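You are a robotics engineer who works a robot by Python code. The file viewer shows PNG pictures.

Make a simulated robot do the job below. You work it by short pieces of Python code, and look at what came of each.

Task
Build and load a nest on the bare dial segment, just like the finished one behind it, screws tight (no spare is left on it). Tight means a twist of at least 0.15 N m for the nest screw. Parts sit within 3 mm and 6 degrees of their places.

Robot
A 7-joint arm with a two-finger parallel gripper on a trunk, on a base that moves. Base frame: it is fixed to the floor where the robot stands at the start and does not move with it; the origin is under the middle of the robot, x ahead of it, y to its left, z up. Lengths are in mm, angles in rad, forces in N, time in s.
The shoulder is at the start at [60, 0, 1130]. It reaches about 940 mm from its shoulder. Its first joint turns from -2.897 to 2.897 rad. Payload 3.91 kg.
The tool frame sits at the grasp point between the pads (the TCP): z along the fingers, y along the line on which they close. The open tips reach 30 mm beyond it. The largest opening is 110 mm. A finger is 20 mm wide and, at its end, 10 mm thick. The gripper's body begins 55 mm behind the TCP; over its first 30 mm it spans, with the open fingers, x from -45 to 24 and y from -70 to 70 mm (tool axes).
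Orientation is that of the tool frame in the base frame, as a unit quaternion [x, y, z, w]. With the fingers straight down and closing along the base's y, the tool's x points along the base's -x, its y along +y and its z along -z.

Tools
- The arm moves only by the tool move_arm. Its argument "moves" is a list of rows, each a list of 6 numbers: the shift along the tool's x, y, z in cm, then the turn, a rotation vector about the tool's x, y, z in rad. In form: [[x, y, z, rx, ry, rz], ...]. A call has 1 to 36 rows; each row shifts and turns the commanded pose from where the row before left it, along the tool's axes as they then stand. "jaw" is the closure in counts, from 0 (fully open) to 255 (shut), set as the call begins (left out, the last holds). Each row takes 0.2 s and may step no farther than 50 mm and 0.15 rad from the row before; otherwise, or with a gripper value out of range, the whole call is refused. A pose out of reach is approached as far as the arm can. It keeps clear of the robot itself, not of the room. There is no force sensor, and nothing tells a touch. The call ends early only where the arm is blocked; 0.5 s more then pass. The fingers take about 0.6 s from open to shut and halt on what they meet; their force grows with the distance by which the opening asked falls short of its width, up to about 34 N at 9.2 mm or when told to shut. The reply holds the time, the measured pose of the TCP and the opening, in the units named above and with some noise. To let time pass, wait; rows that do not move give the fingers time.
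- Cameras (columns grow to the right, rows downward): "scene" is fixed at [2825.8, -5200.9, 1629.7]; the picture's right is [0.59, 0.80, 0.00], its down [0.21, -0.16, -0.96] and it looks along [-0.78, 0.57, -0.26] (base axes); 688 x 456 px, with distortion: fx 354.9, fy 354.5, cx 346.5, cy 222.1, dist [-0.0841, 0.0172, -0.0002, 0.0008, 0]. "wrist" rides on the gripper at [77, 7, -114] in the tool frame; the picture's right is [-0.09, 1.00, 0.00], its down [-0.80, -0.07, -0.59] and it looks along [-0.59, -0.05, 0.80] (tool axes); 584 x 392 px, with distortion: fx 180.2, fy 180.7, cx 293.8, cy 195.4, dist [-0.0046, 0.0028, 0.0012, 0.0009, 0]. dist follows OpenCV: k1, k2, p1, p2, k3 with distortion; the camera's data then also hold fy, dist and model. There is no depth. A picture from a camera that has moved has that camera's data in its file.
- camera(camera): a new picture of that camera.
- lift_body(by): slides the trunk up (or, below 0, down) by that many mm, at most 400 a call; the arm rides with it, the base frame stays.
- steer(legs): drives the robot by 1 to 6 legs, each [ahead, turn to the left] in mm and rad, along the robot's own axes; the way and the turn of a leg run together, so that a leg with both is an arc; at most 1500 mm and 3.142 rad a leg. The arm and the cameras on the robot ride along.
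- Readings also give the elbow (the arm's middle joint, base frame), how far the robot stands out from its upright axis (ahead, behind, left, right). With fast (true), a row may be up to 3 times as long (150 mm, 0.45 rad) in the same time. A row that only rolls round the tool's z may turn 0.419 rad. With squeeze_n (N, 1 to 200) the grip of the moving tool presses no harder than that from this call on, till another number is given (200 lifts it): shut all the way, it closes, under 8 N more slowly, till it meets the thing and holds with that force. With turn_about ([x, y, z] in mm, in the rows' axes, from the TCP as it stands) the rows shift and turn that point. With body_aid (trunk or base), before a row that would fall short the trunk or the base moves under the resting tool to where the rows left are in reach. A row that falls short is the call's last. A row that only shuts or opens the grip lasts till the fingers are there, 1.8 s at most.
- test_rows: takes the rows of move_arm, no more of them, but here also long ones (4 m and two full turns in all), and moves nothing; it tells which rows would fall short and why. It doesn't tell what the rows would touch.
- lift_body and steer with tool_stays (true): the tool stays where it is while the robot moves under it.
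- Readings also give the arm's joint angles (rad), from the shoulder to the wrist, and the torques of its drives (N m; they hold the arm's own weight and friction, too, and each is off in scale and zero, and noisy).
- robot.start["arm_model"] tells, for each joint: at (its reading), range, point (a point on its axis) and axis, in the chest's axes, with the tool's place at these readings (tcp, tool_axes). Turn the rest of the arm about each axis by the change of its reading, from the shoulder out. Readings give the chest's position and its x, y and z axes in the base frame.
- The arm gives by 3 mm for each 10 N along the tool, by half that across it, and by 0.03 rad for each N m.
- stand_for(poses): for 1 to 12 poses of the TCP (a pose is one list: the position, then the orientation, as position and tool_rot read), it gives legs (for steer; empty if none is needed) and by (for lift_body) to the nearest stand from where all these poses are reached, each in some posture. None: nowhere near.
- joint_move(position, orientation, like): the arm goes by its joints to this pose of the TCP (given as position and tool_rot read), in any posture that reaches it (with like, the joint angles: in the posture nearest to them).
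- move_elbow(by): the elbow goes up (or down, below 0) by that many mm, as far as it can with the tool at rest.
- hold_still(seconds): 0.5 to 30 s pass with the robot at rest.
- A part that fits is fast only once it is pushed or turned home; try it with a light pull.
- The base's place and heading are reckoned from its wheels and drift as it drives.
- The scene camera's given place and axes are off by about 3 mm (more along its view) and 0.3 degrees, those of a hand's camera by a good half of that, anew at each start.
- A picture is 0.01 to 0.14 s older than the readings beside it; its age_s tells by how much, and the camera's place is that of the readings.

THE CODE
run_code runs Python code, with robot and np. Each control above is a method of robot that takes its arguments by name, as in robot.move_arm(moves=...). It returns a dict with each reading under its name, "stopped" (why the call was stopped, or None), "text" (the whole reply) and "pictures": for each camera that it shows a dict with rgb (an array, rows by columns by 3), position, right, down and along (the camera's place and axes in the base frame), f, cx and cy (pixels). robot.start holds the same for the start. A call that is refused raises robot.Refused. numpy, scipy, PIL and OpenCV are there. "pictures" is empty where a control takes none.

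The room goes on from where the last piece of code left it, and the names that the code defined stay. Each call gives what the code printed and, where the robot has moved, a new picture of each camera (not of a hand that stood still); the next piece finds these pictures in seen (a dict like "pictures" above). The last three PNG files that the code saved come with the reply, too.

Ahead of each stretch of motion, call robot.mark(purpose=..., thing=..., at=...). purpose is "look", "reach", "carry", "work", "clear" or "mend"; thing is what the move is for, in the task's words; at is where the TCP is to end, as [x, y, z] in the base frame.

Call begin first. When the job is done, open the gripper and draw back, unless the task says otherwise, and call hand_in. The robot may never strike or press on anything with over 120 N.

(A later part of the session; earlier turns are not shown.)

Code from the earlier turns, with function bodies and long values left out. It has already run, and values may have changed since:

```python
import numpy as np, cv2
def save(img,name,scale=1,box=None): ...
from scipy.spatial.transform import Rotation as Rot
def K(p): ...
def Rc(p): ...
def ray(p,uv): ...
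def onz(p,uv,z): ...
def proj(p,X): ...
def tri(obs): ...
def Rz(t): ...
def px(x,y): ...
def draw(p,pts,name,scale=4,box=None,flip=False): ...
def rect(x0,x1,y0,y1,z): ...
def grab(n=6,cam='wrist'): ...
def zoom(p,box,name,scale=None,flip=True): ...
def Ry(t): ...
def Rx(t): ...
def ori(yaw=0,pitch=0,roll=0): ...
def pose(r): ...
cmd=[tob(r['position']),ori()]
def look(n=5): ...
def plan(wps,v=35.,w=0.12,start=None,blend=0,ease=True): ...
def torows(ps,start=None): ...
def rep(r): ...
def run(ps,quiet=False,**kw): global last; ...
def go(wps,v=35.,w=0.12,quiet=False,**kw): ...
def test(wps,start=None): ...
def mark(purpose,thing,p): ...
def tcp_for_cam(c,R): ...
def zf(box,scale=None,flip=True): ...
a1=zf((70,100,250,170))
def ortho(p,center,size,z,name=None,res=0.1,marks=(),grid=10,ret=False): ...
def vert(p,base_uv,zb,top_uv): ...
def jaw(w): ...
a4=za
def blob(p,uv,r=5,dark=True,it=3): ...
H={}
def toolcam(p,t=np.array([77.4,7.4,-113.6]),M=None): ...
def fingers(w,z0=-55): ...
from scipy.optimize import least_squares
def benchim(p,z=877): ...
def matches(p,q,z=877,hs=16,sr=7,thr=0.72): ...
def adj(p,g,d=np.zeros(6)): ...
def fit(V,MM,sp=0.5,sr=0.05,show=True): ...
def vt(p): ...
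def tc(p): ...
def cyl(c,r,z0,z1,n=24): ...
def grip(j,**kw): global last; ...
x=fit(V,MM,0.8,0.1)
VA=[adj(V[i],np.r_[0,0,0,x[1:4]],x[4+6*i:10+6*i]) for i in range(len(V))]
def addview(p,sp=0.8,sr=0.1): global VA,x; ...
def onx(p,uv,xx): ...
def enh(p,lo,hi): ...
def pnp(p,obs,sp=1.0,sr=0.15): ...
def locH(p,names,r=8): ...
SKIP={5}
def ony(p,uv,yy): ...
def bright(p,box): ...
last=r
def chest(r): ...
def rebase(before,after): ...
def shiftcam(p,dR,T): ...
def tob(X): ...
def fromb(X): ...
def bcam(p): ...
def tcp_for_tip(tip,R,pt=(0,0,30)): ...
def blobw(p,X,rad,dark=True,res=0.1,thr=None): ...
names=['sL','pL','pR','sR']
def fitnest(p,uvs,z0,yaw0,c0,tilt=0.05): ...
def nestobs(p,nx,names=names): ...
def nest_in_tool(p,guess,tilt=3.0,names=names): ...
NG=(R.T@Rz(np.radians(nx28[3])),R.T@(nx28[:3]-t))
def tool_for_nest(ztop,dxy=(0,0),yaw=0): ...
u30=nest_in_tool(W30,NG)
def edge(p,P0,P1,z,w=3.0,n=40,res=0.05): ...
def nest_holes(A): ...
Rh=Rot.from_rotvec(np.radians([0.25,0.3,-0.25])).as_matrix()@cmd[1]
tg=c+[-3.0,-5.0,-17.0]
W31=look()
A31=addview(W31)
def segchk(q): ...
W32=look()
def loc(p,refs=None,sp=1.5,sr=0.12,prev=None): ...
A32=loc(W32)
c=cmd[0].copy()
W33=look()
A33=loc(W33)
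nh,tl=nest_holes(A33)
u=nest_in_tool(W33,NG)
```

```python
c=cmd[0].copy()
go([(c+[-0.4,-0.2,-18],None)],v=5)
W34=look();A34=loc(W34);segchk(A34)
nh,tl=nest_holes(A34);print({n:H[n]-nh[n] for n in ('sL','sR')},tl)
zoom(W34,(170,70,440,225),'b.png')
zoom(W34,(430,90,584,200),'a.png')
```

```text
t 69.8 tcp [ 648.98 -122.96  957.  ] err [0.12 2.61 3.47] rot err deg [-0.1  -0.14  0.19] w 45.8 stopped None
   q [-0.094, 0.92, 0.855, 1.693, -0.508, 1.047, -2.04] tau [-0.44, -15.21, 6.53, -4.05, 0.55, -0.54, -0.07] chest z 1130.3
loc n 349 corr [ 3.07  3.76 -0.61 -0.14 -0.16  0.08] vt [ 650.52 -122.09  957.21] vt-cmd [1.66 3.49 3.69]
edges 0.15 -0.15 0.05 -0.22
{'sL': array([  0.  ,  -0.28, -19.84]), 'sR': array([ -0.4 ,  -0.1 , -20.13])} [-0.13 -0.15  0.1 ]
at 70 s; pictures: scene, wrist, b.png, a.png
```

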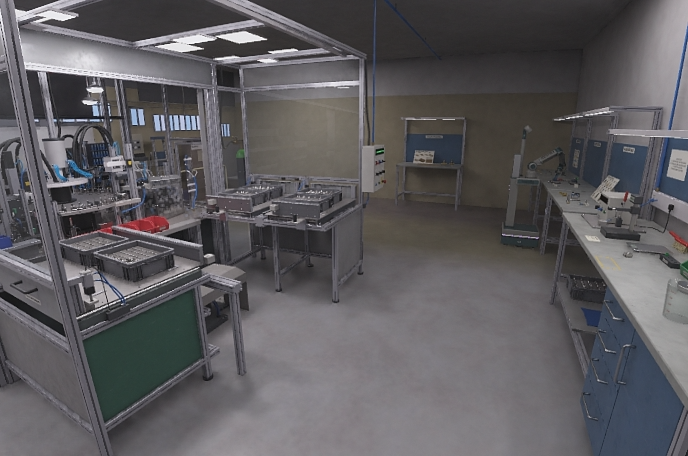

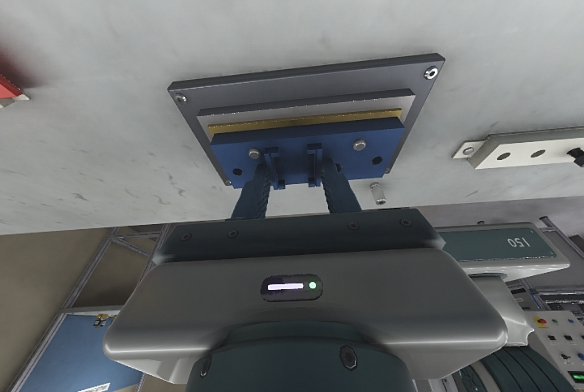

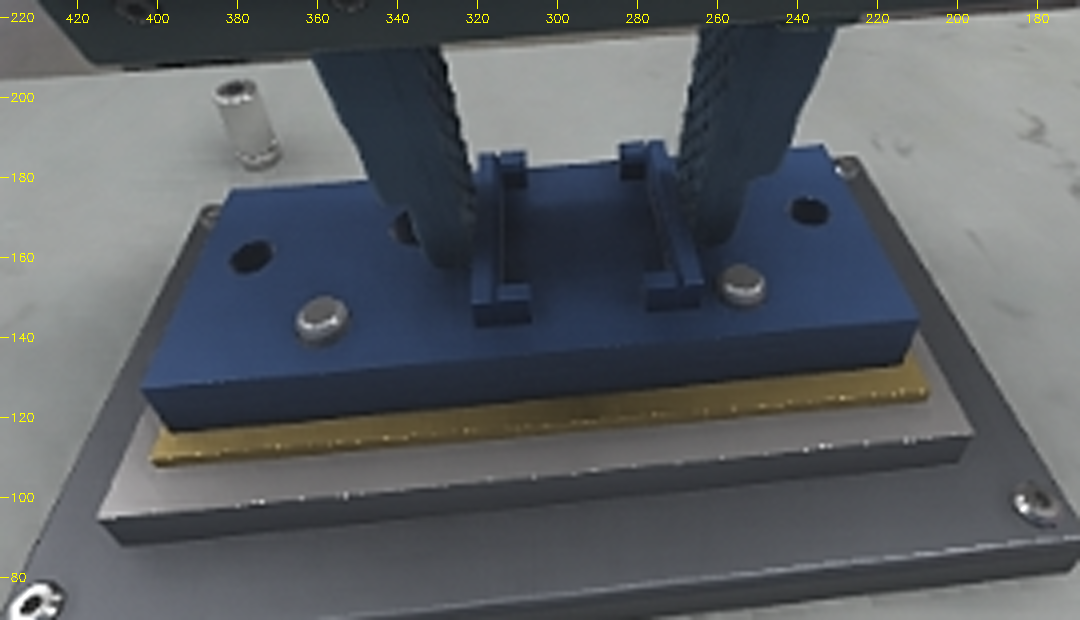

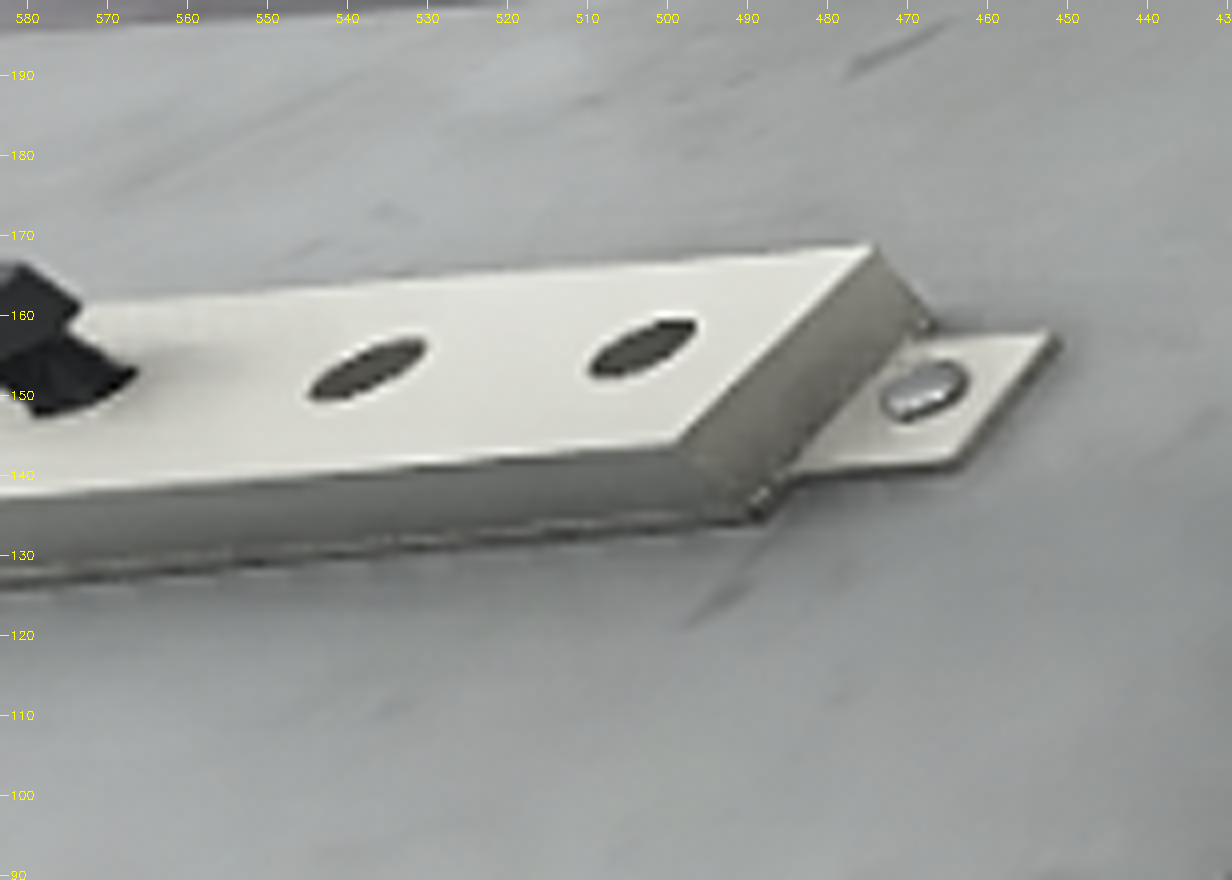

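```python
TM=np.array([78.95,6.05,-115.8])
c=cmd[0].copy();Rc_=cmd[1].copy()
mark("clear","blue nest",c+[0,0,35])
run([(c,Rc_)]+plan([(c+[0,0,35],Rc_)],v=20,ease=False),jaw=jaw(56),quiet=True)
W35=look()
tgt=np.array([604.,-426,968])
mark("reach","first nest screw",[604,-426,936.5])
go([(c+[-5,-40,55],ori(176,14)),(tgt+[3,35,25],ori(153,1)),(tgt,ori(150))],v=42,jaw=jaw(26))
W36=look();A35=addview(W35);A36=addview(W36)
ortho(A35,(645,-133),(90,190),923.2,'a.png',res=0.15,marks=[(H[n][0],H[n][1],4.7) for n in H])
ortho(A36,(604,-445),(60,150),912.5,'b.png',res=0.12)
zs=zoom(W36,(250,110,400,200),'c.png')
```

```text
t 73.6 tcp [ 600.33 -424.06  966.3 ] err [-3.67  1.94 -1.7 ] rot err deg [ 0.24 -0.27  0.02] w 25.8 stopped None
   q [0.55, 0.398, 0.733, 2.445, -0.609, 0.464, -1.925] tau [-1.18, -9.86, 2.1, -4.87, -0.04, 0.14, -0.02] chest z 1129.0
matches 513 z 877.4349496804846 corr [ 2.23  2.22 -0.51  0.03 -0.03  0.15] vt [ 648.24 -122.75  987.05] raw [ 645.92 -124.52  987.7 ] read [ 648.04 -125.08  990.3 ] cmd [ 648.87 -125.58  988.53]
matches 176 z 877.3986467458303 corr [ 3.79  0.35  0.16 -0.13 -0.05  0.13] vt [ 602.78 -422.86  963.43] raw [ 599.   -422.61  963.5 ] read [ 600.33 -424.06  966.3 ] cmd [ 604. -426.  968.]
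at 74 s; pictures: scene, wrist, a.png, b.png, c.png
```

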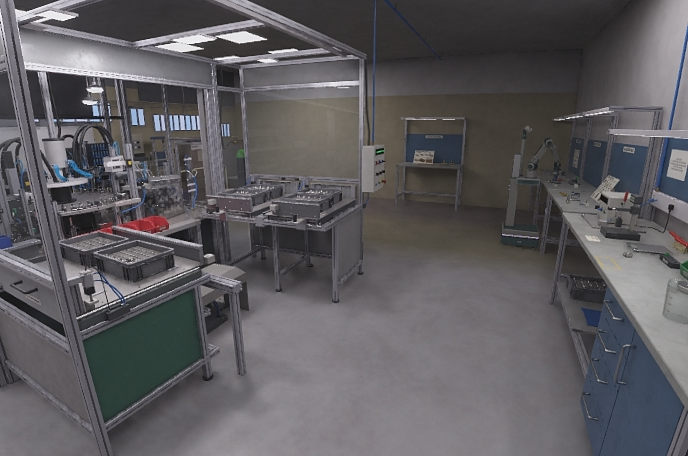

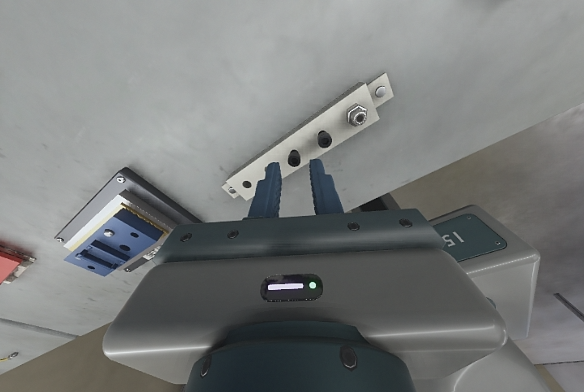

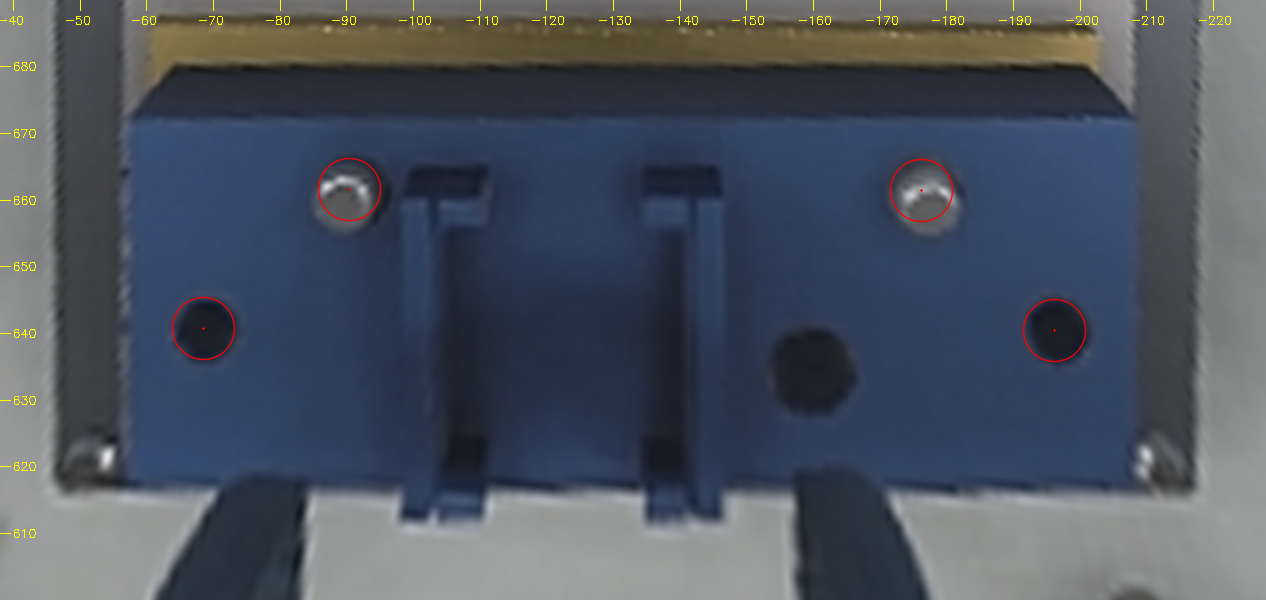

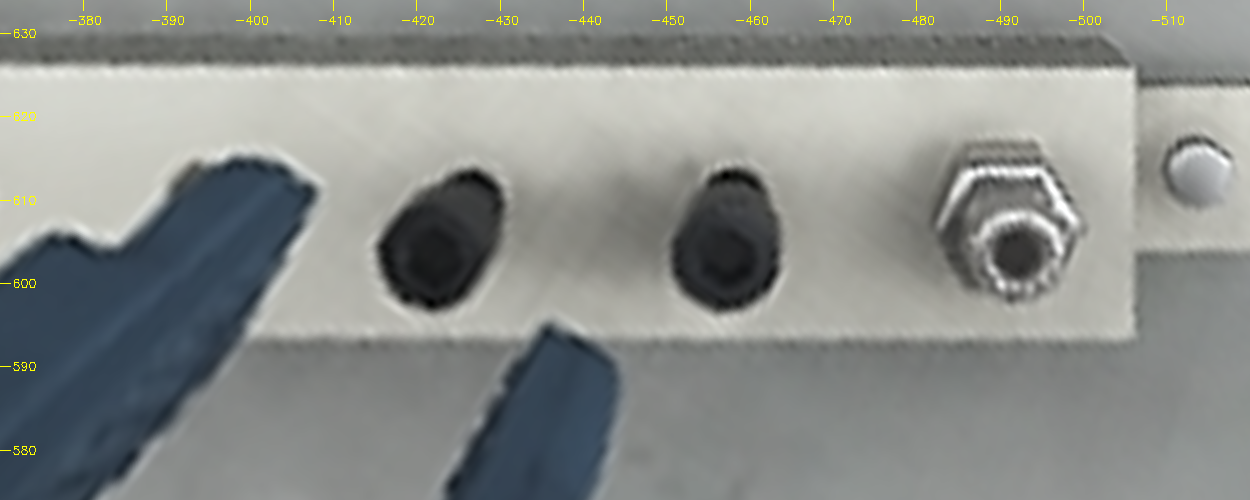

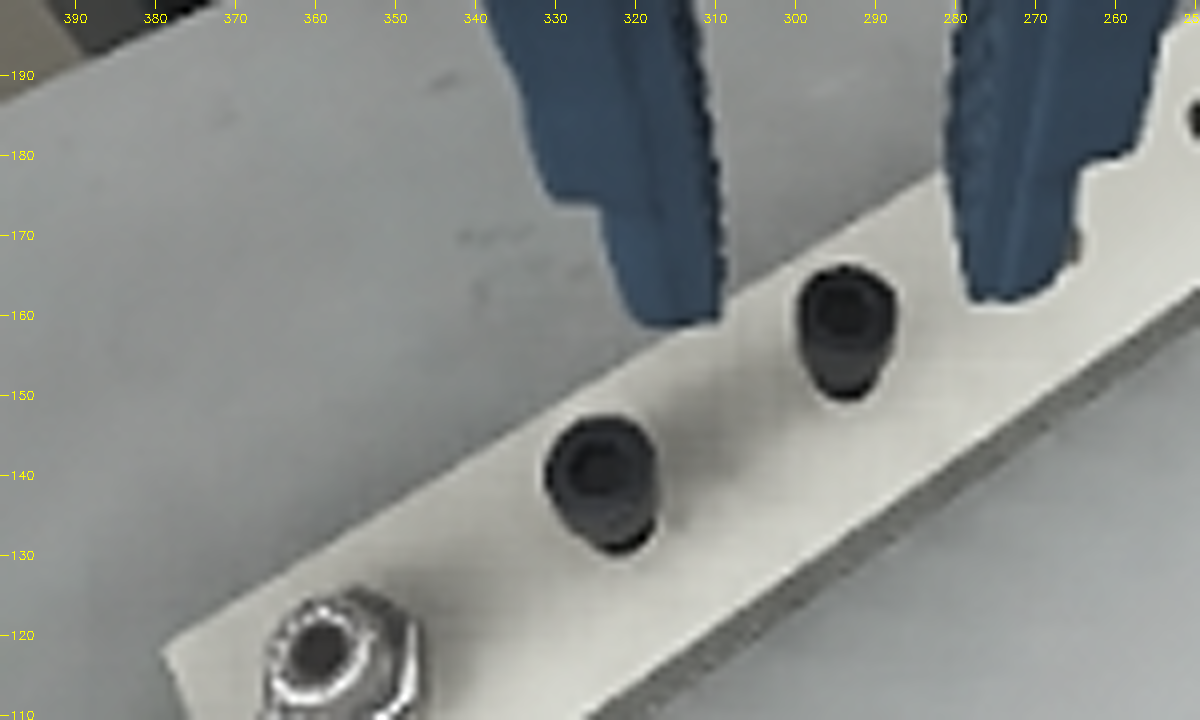

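```python
A4=VA[3];A5=VA[4];A12=VA[8]
oa=ortho(A5,(604,-445),(50,130),912.5,'a.png',res=0.1)
S1,e=tri([(A4,a4(858,393)),(A36,zs(845,312)),(VA[0],a1(514,292))]);print(S1,e)
S2,e=tri([(A4,a4(1016,378)),(A36,zs(599,467)),(VA[0],a1(634,281))]);print(S2,e)
F1,e=tri([(A4,a4(1168,372)),(A36,zs(321,654)),(VA[0],a1(755,271))]);print(F1,e)
t,R=vt(A36)
tgt=cmd[0]+(np.array([603.3,-421.9,S1[2]-6+30])-t)
tgt+=[-0.4,-0.4,0]
go([(tgt+[0,0,12],None),(tgt,None)],v=14)
W37=look();A37=loc(W37)
t,R=vt(A37);print('screw in tool',R.T@(S1-t))
draw(tc(W37),cyl((0,0),6.5,24,32),'b.png',12,(255,130,335,200),flip=True)
```

```text
[ 603.82 -422.05  913.31] [array([ 0. , -0.3]), array([-0.3, -0.1]), array([-0.2,  0.1])]
[ 603.72 -456.9   913.53] [array([ 0.3, -0.5]), array([-0.4, -0.1]), array([-0.4,  0.2])]
[ 603.4  -492.42  911.69] [array([0.3, 0.1]), array([0.3, 0.1]), array([-0.,  0.])]
t 74.7 tcp [ 601.68 -425.11  941.2 ] err [-2.44  0.33 -0.68] rot err deg [ 0.14 -0.22  0.02] w 25.8 stopped None
   q [0.445, 0.459, 0.623, 2.449, -0.719, 0.401, -1.819] tau [-1.19, -11.54, 2.45, -3.75, -0.08, -0.08, -0.02] chest z 1129.0
loc n 139 corr [ 3.42  0.52  0.22 -0.11 -0.04  0.09] vt [ 603.86 -421.41  938.75] vt-cmd [-0.26  4.03 -3.13]
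screw in tool [ 0.22  0.61 25.44]
at 75 s; pictures: scene, wrist, a.png, b.png
```

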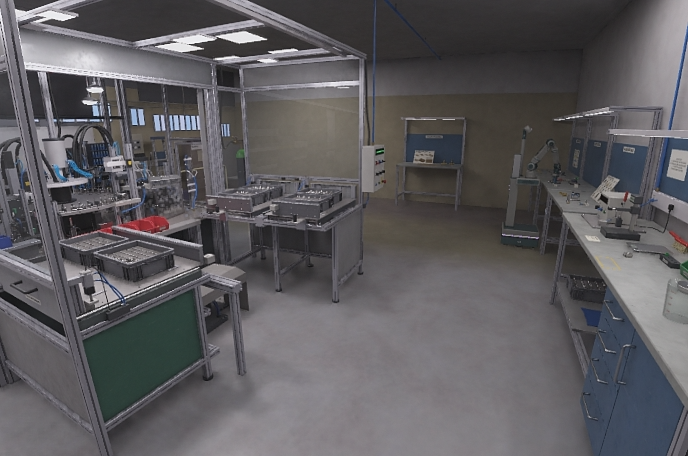

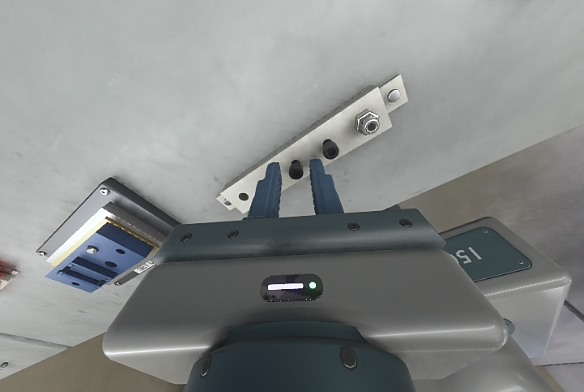

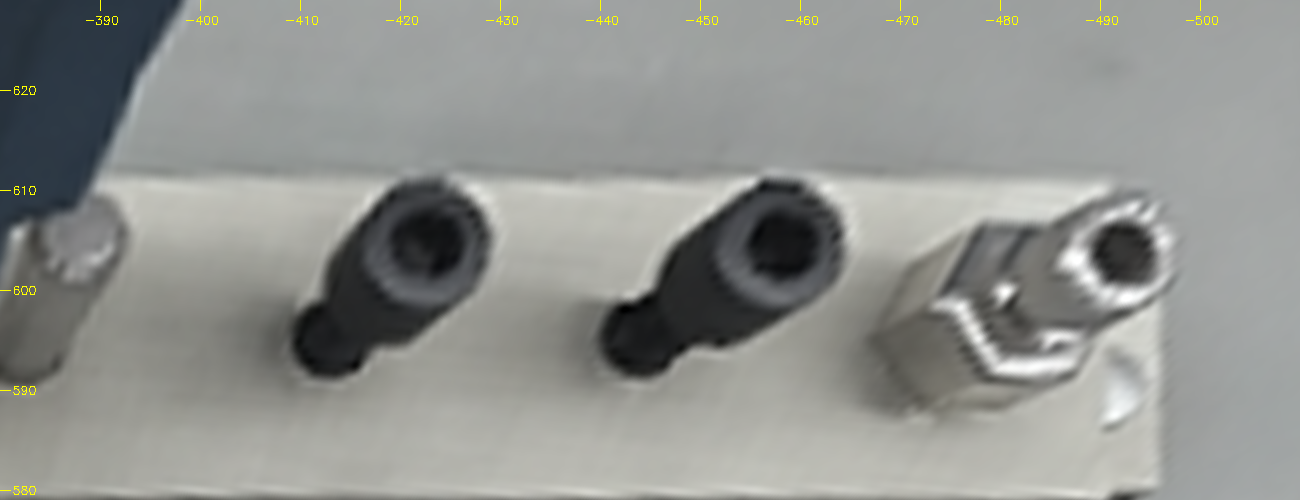

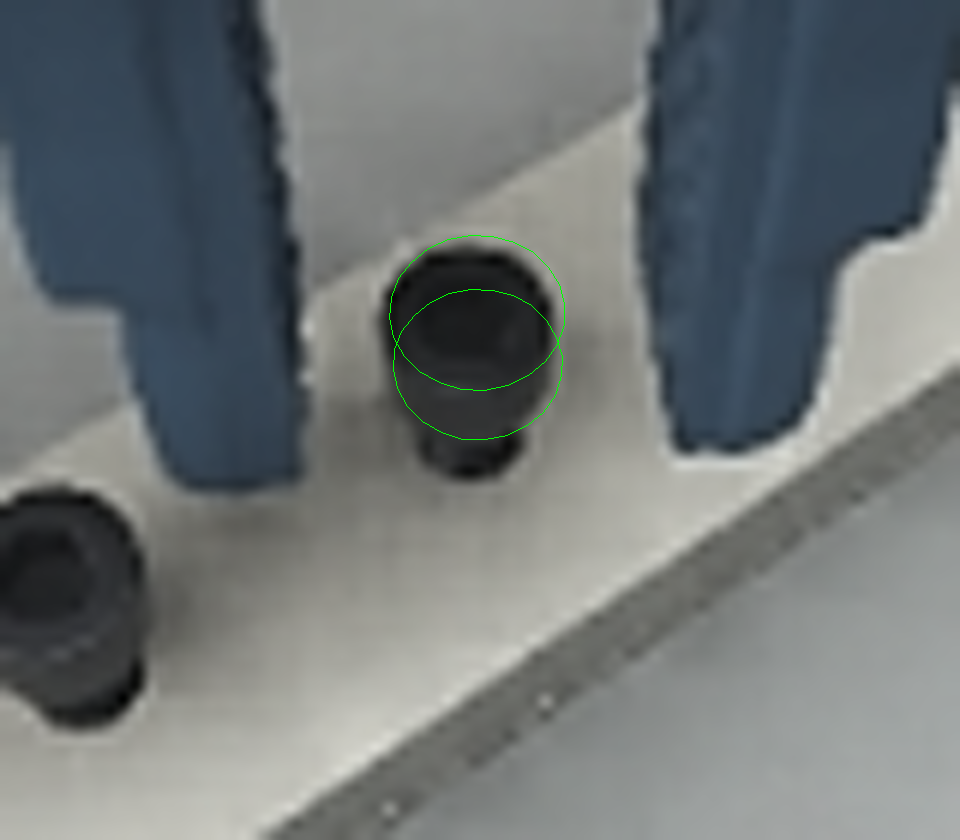

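```python
go([(cmd[0]+cmd[1]@np.array([0,0.5,1.8]),None)],quiet=True)
grip(255)
W38=look();A38=loc(W38);t,R=vt(A38);print('screw in tool',R.T@(S1-t))
c=cmd[0].copy();Rc_=cmd[1].copy()
tgt=np.array([H['sL'][0]-0.8,H['sL'][1]-3.5,990.0])
mark("carry","first nest screw",[tgt[0],tgt[1],960])
st=(c+[0,0,18],Rc_)
ps=[(c+[0,0,3],Rc_),(c+[0,0,9],Rc_),st]+plan([(c+[0,0,40],Rc_),(c+[3,45,68],ori(156)),(tgt+[-3,-25,14],ori(206)),(tgt,ori(210))],v=40,w=0.14,start=st)
run(ps)
W39=look();A39=addview(W39)
t,R=vt(A39);print('hole in tool',R.T@(np.r_[H['sL'][:2],923.2]-t))
z38=zoom(W38,(265,125,325,190),'a.png',13)
z39=zoom(W39,(265,125,325,190),'b.png',13)
```

```text
t 75.8 tcp [ 603.6  -425.23  940.6 ] err [-0.27  0.64  0.52] rot err deg [ 0.14 -0.22  0.02] w 11.9 stopped None
   q [0.443, 0.461, 0.618, 2.449, -0.724, 0.398, -1.817] tau [-0.61, -11.02, 2.58, -3.79, 0.05, 0.04, -0.01] chest z 1129.0
loc n 136 corr [ 4.63  1.11 -0.12 -0.09 -0.03  0.09] vt [ 604.21 -422.14  937.33] vt-cmd [ 0.35  3.73 -2.74]
screw in tool [-0.44  0.16 24.02]
t 79.1 tcp [637.75 -70.83 989.  ] err [-2.13  1.22 -1.  ] rot err deg [ 0.11 -0.    0.02] w 11.9 stopped None
   q [-0.204, 0.838, 0.922, 1.738, -0.792, 0.979, -2.232] tau [-0.58, -16.42, 6.47, -6.05, -0.03, 0.0, 0.02] chest z 1129.0
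matches 502 z 877.5738793914717 corr [ 1.12  2.23 -0.63 -0.09 -0.1   0.04] vt [637.63 -68.53 986.42] raw [636.11 -70.39 987.19] read [637.75 -70.83 989.  ] cmd [639.88 -72.05 990.  ]
hole in tool [ 2.51  1.44 63.23]
at 79 s; pictures: scene, wrist, a.png, b.png
```

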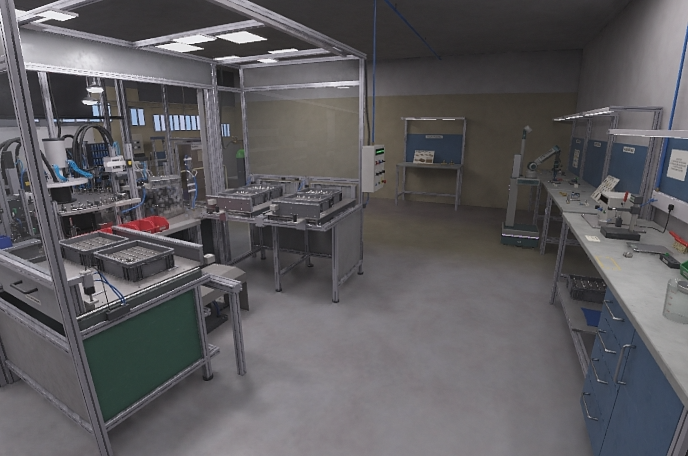

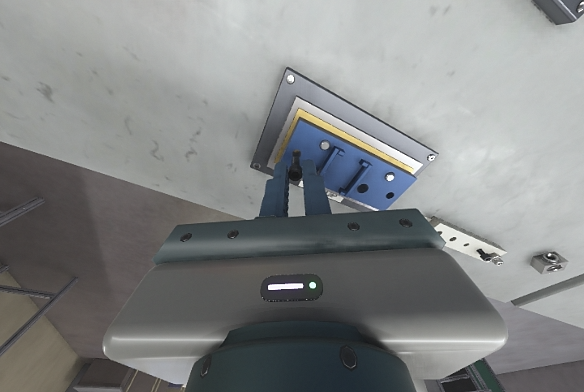

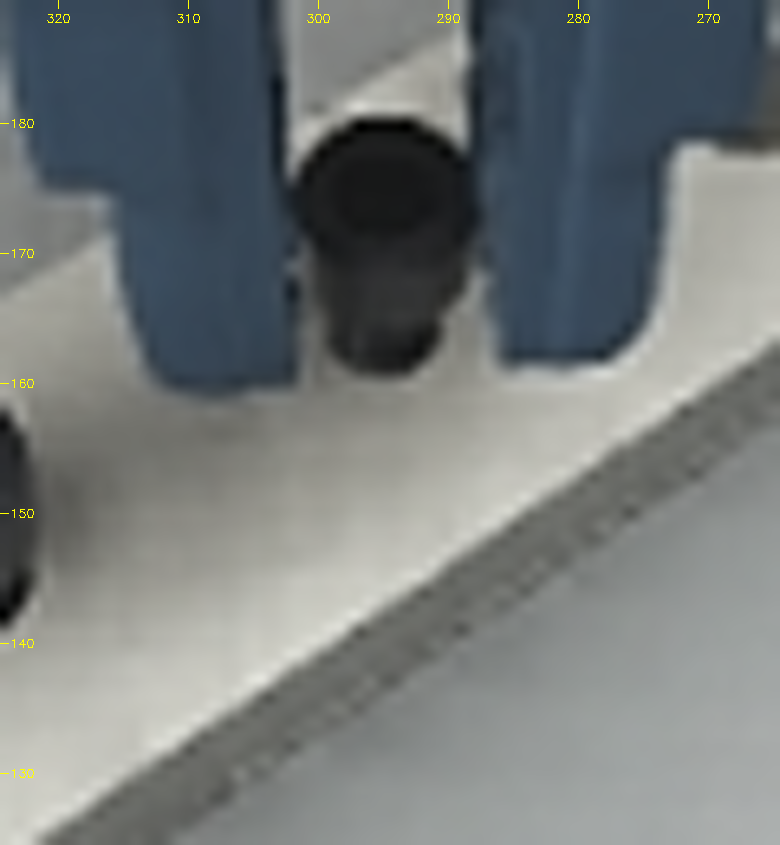

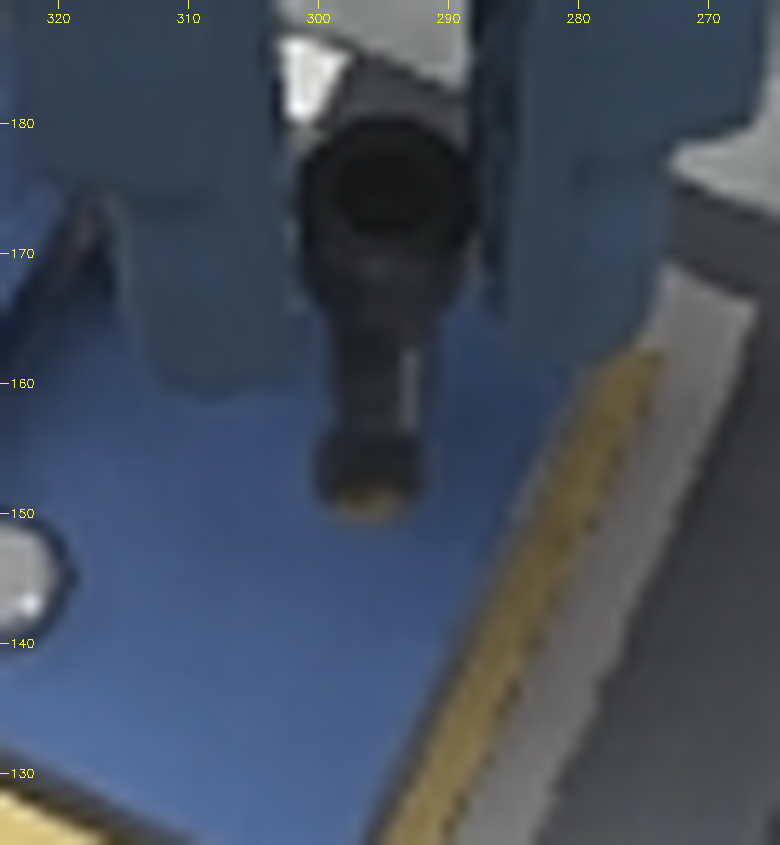

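```python
def tmove(d,v=6,**kw): return go([(cmd[0]+cmd[1]@np.array(d,float),None)],v=v,**kw)
tmove([2.4,1.0,5])
W40=look();A40=loc(W40)
t,R=vt(A40);print('hole in tool',R.T@(np.r_[H['sL'][:2],923.2]-t))
zoom(enh(W40,10,130),(270,135,320,190),'a.png',16)
draw(enh(tc(W40),10,130),cyl((-0.44,0.16),4,32,56)+cyl((-.44,.16),6.5,24,32),'b.png',16,(270,135,320,190),flip=True)
```

```text
t 79.6 tcp [639.32 -69.21 984.2 ] err [-3.13  2.5  -0.8 ] rot err deg [ 0.23 -0.   -0.04] w 11.9 stopped None
   q [-0.206, 0.846, 0.915, 1.735, -0.798, 0.974, -2.234] tau [-0.63, -16.49, 6.96, -6.22, 0.0, -0.05, 0.02] chest z 1129.0
loc n 668 corr [ 0.74  1.93 -0.36 -0.15 -0.05  0.11] vt [640.18 -68.7  982.01] vt-cmd [-2.27  3.02 -2.99]
hole in tool [ 0.4   0.11 58.81]
at 80 s; pictures: scene, wrist, a.png, b.png
```

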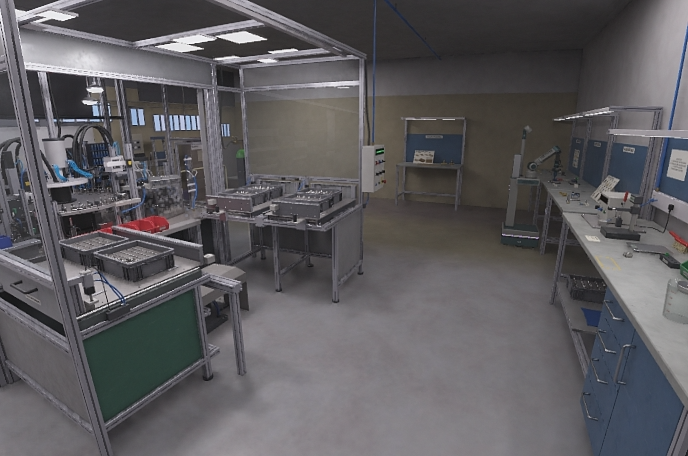

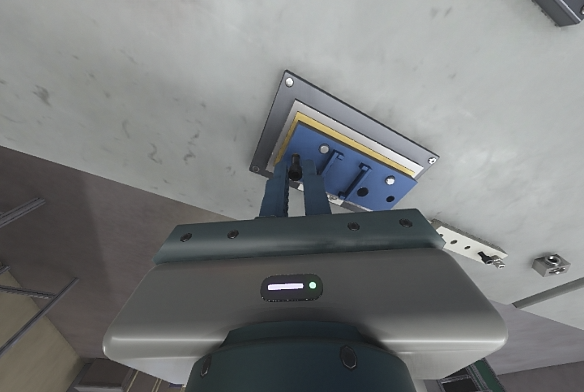

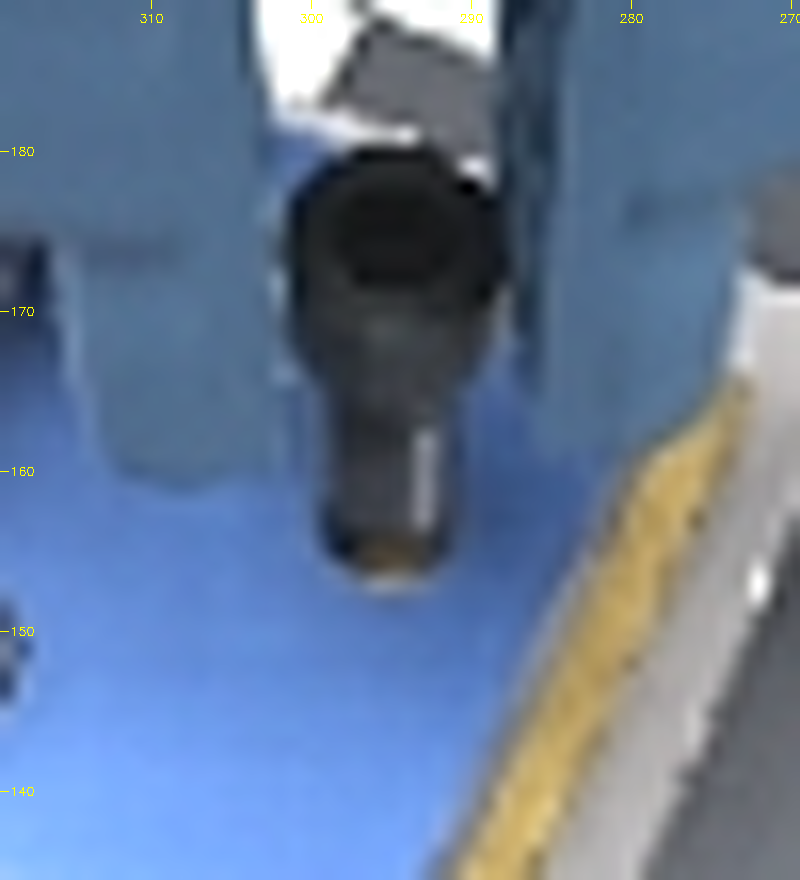

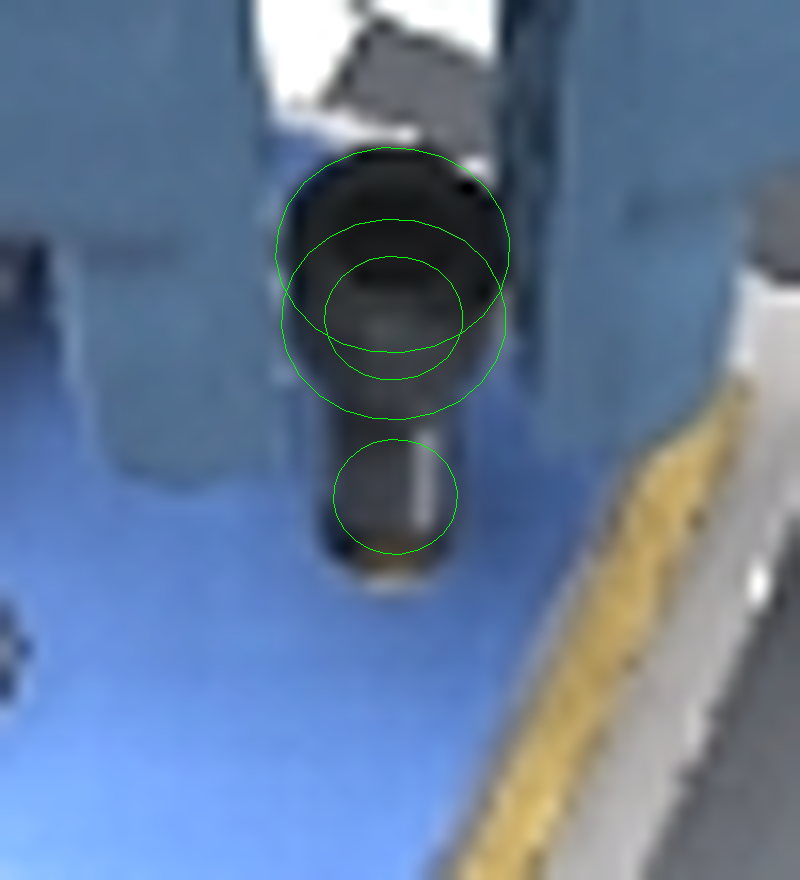

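```python
c=cmd[0].copy();R_=cmd[1]
go([(c+R_@np.array([0.7,0.5,2]),None),(c+R_@np.array([0.7,0.5,11]),None)],v=4)
W41=look();A41=loc(W41)
t,R=vt(A41);print('hole in tool',R.T@(np.r_[H['sL'][:2],923.2]-t))
zoom(enh(W41,10,130),(270,135,320,190),'a.png',16)
```

```text
t 80.6 tcp [642.14 -70.35 972.  ] err [-1.17  1.44 -2.  ] rot err deg [ 0.23 -0.12 -0.04] w 11.9 stopped None
   q [-0.215, 0.866, 0.897, 1.735, -0.815, 0.956, -2.225] tau [-0.68, -16.33, 6.52, -6.17, 0.04, -0.04, -0.05] chest z 1129.0
loc n 653 corr [ 1.32  2.34 -0.   -0.13 -0.17  0.09] vt [641.7  -68.67 970.26] vt-cmd [-1.61  3.12 -3.74]
hole in tool [-0.96 -0.69 47.05]
at 81 s; pictures: scene, wrist, a.png
```

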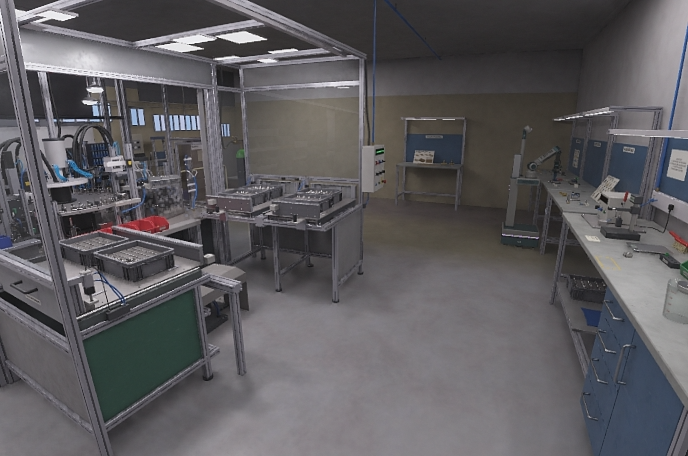

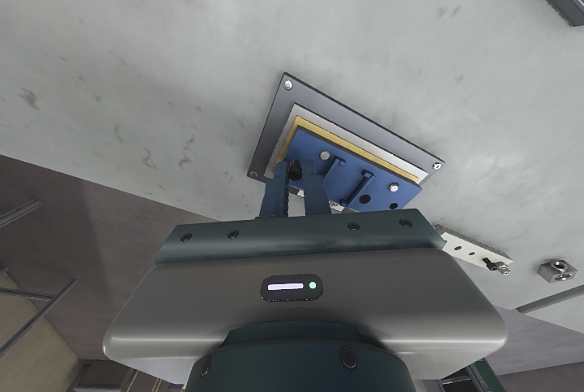

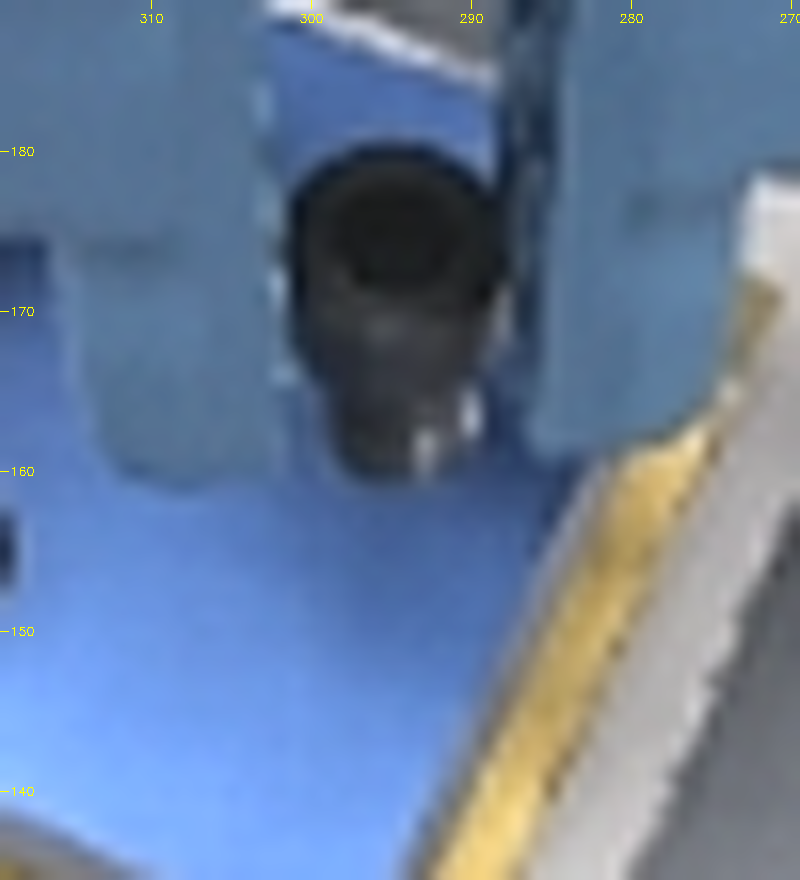

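```python
tmove([-0.4,-0.5,13],v=4)
W42=look();A42=loc(W42)
t,R=vt(A42);print('hole in tool',R.T@(np.r_[H['sL'][:2],923.2]-t))
zoom(enh(W42,10,130),(270,140,320,190),'a.png',16)
print(robot.test_rows(moves=[[0,0,0,0,0,0.4]]*17)['text'])
```

```text
t 81.8 tcp [641.94 -70.11 961.4 ] err [-0.77  1.45  0.4 ] rot err deg [ 0.11 -0.   -0.04] w 11.9 stopped None
   q [-0.227, 0.881, 0.881, 1.74, -0.831, 0.937, -2.213] tau [-2.27, -16.16, 6.85, -6.28, 0.02, -0.64, -0.01] chest z 1129.1
loc n 612 corr [ 0.71  1.48 -0.21 -0.01 -0.04  0.03] vt [640.55 -68.71 959.02] vt-cmd [-2.16  2.86 -1.98]
hole in tool [ 0.11 -0.11 35.82]
every row is in reach
at 82 s; pictures: scene, wrist, a.png
```

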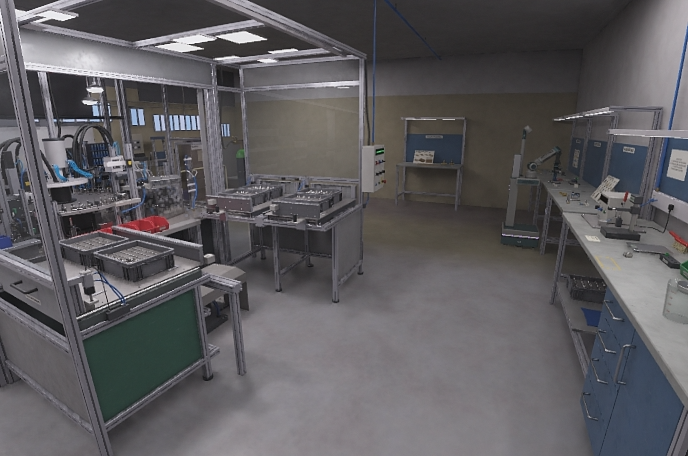

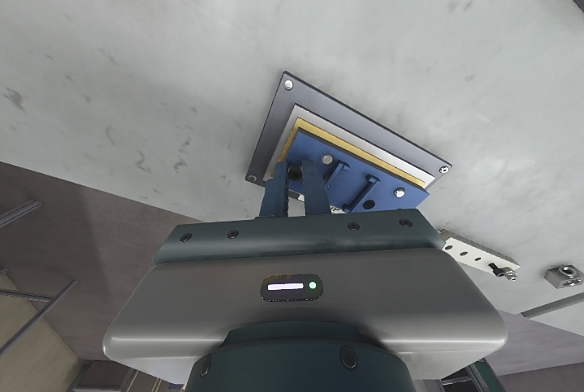

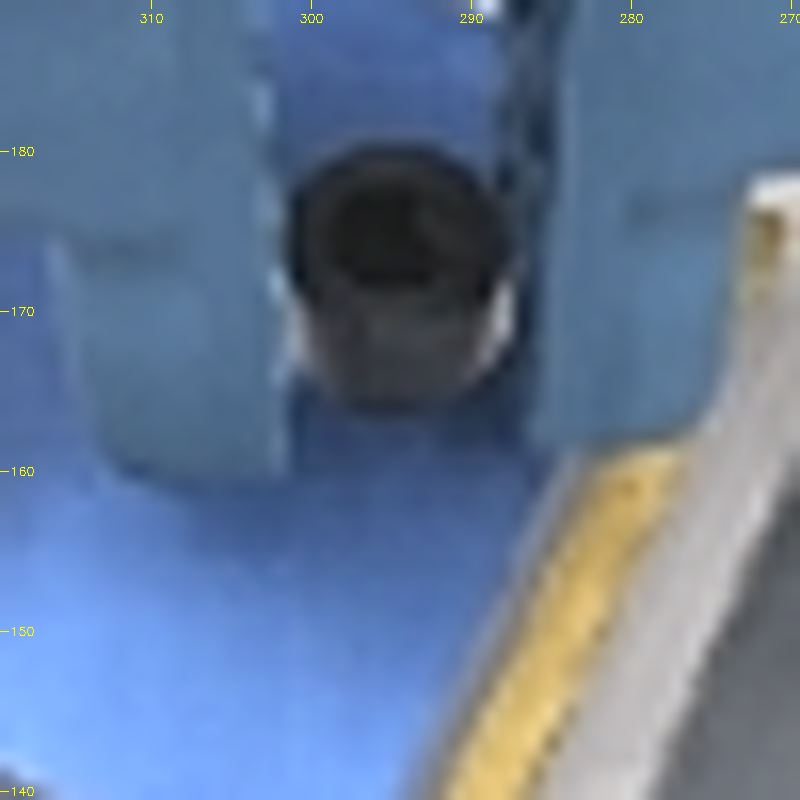

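```python
def roll(ang,step=0.40,pre=None,post=None,**kw):
    p,R=cmd[0].copy(),cmd[1].copy();ps=[]
    if pre is not None:
        p=p+R@np.array(pre,float);ps.append((p,R))
    n=int(np.ceil(abs(ang)/step))
    for i in range(n): ps.append((p,R@Rz(ang*(i+1)/n)))
    if post is not None: ps.append((p+ps[-1][1]@np.array(post,float),ps[-1][1]))
    global last
    rows=torows(ps)
    rows=[[0. if abs(v)<1e-9 else v for v in r_] for r_ in rows]
    r=robot.move_arm(moves=rows,**kw);last=r;cmd[0],cmd[1]=ps[-1][0].copy(),ps[-1][1].copy();rep(r)
    if r['stopped']: print(r['text'])
    return r
mark("work","first nest screw",cmd[0]-[0,0,4])
roll(2.4,pre=[0,0,1.2])
W43=look();A43=loc(W43)
t,R=vt(A43);print('hole in tool',R.T@(np.r_[H['sL'][:2],923.2]-t))
zoom(enh(W43,10,130),(270,140,320,190),'a.png',16)
```

```text
t 83.6 tcp [640.18 -71.26 960.9 ] err [-2.53  0.3   1.1 ] rot err deg [-0.34  0.24  0.26] w 11.9 stopped None
   q [-0.588, 0.705, 0.333, 1.733, -0.312, 0.766, -0.197] tau [-1.48, -16.11, 3.17, -10.53, 0.13, -1.72, 0.01] chest z 1130.1
loc n 227 corr [ 1.36 -1.52  0.01 -0.13 -0.05  0.11] vt [640.26 -69.01 958.59] vt-cmd [-2.45  2.56 -1.21]
hole in tool [-0.92 -0.4  35.38]
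at 84 s; pictures: scene, wrist, a.png
```

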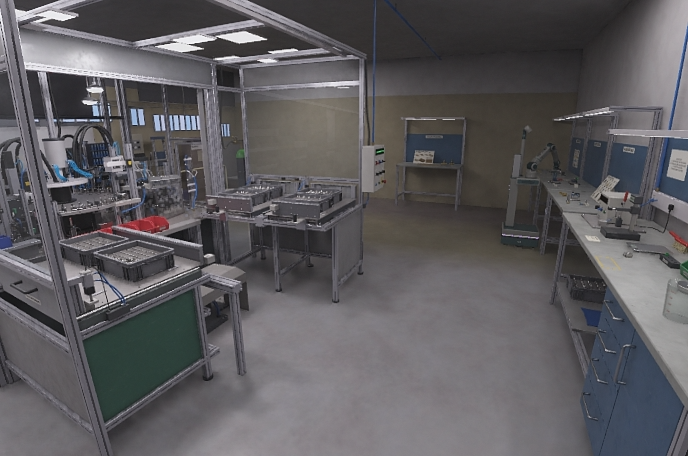

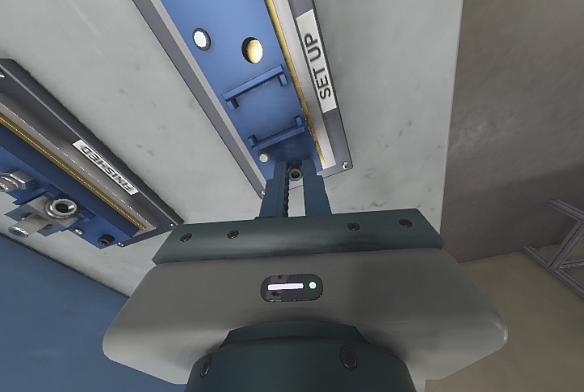

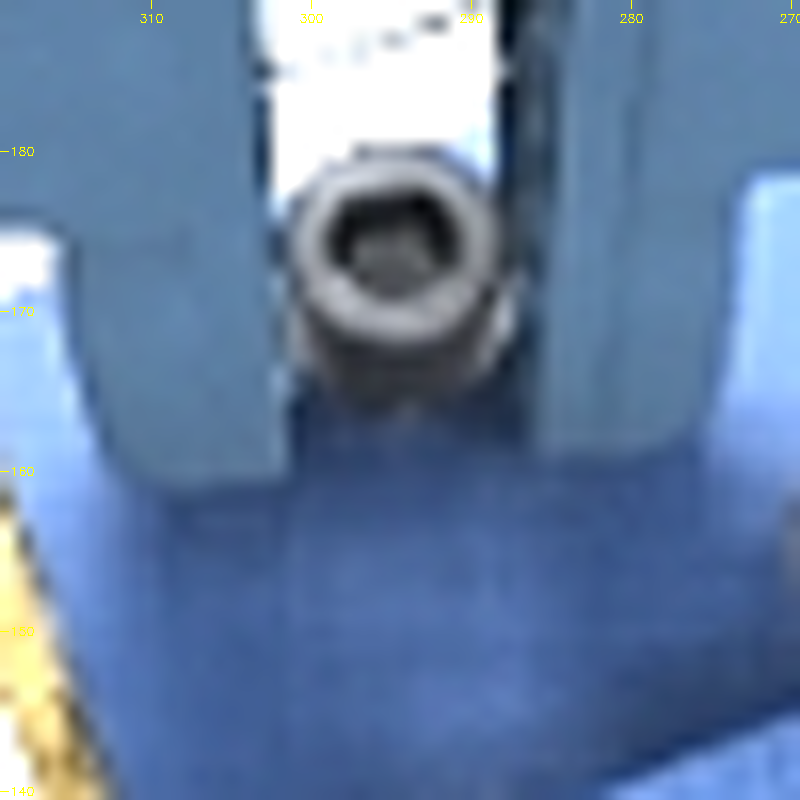

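```python
def w2t(d): return cmd[1].T@np.array(d,float)
roll(3.2,pre=w2t([-1.1,-1.2,-0.3]))
W44=look();A44=loc(W44)
t,R=vt(A44);print('hole in tool',R.T@(np.r_[H['sL'][:2],923.2]-t))
zoom(W44,(270,140,320,190),'a.png',16)
```

```text
t 86.1 tcp [639.53 -70.98 960.3 ] err [-2.08  1.78  0.8 ] rot err deg [ 0.22  0.07 -0.06] w 11.9 stopped None
   q [-1.168, 0.724, -0.463, 1.744, 0.442, 0.775, 2.417] tau [-0.16, -16.05, -3.95, -4.7, -0.75, 0.53, -0.05] chest z 1129.4
loc n 348 corr [-1.04  1.6  -1.3   0.09  0.01 -0.  ] vt [640.33 -68.7  957.89] vt-cmd [-1.28  4.07 -1.61]
hole in tool [ 0.13  0.23 34.69]
at 86 s; pictures: scene, wrist, a.png
```

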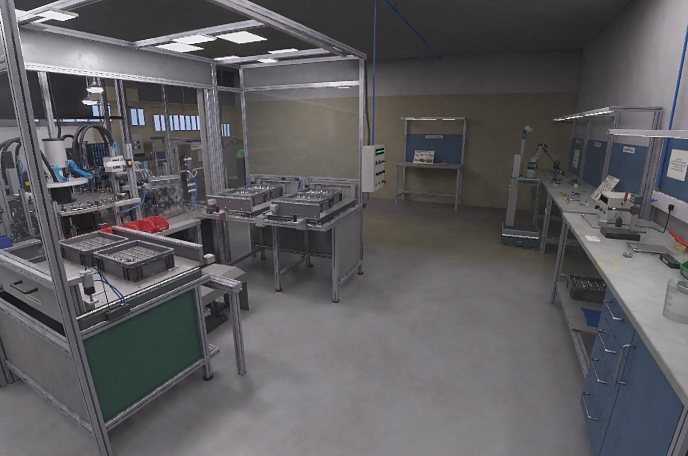

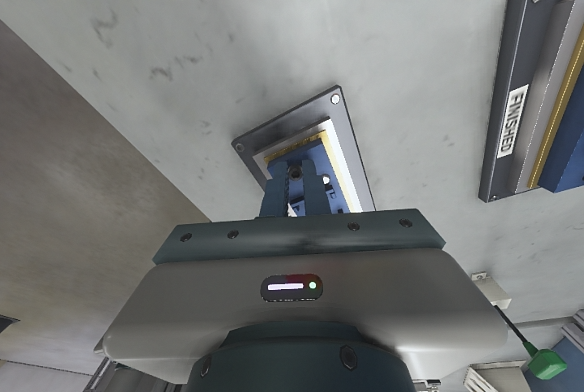

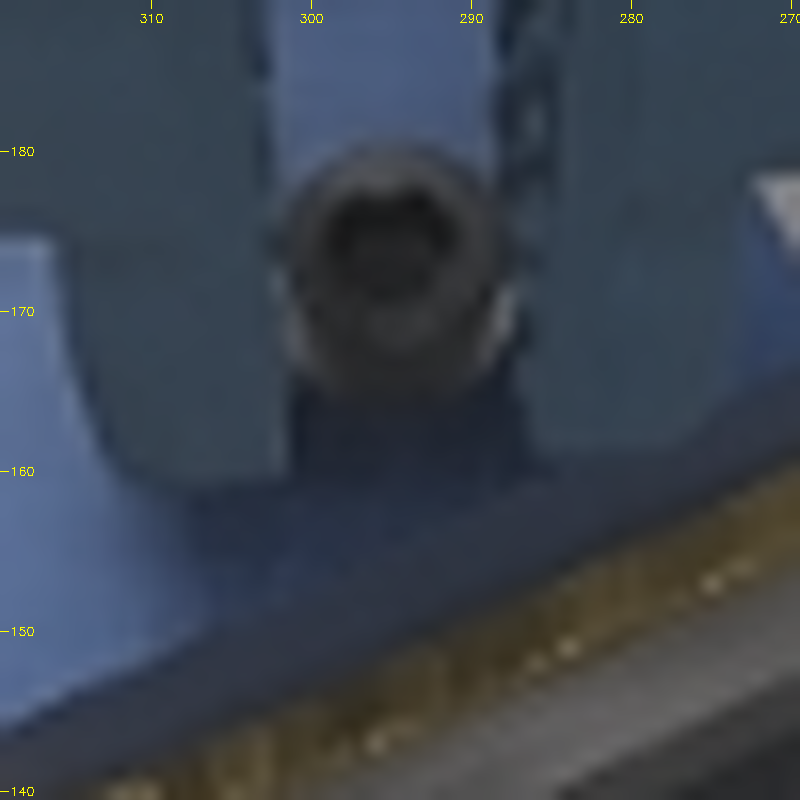

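```python
def rawrun(ps,quiet=False,**kw):
    global last
    rows=[[0. if abs(v)<1e-9 else v for v in r_] for r_ in torows(ps)]
    r=robot.move_arm(moves=rows,**kw);last=r;cmd[0],cmd[1]=ps[-1][0].copy(),ps[-1][1].copy()
    if not quiet or r['stopped']: rep(r)
    if r['stopped']: print(r['text'])
    return r
def rolls(p,R,ang,step=0.41):
    n=int(np.ceil(abs(ang)/step));return [(p,R@Rz(ang*(i+1)/n)) for i in range(n)]
def unwind(ang,pend,up=3.5,w=20):
    p,R=cmd[0].copy(),cmd[1].copy();pu=np.array(pend,float)+[0,0,up]
    ps=[(p,R),(pu,R)]+rolls(pu,R,-ang);ps.append((np.array(pend,float),ps[-1][1]))
    return rawrun(ps,jaw=jaw(w))
def stroke(ang,step=0.41):
    p,R=cmd[0].copy(),cmd[1].copy()
    return rawrun([(p,R)]+rolls(p,R,ang,step),jaw=255)
def chk(n,name='a.png'):
    W_=look();A_=loc(W_);t,R=vt(A_);print('hole in tool',R.T@(np.r_[H[n][:2],923.2]-t))
    zoom(enh(W_,0,170),(265,140,325,195),name,14);return W_,A_
unwind(5.6,[642.0,-72.3,960.7])
W45,A45=chk('sL')
```

```text
t 90.0 tcp [641.28 -71.   960.  ] err [-0.72  1.3  -0.7 ] rot err deg [-0.23 -0.11  0.12] w 19.8 stopped None
   q [-0.237, 0.873, 0.862, 1.737, -0.813, 0.932, -2.227] tau [-1.25, -17.14, 6.09, -5.85, 0.14, 0.02, 0.05] chest z 1129.4
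loc n 584 corr [ 0.98  2.5   0.42 -0.05 -0.09  0.05] vt [641.27 -68.91 958.54] vt-cmd [-0.73  3.39 -2.16]
hole in tool [-0.27 -0.81 35.33]
at 90 s; pictures: scene, wrist, a.png
```

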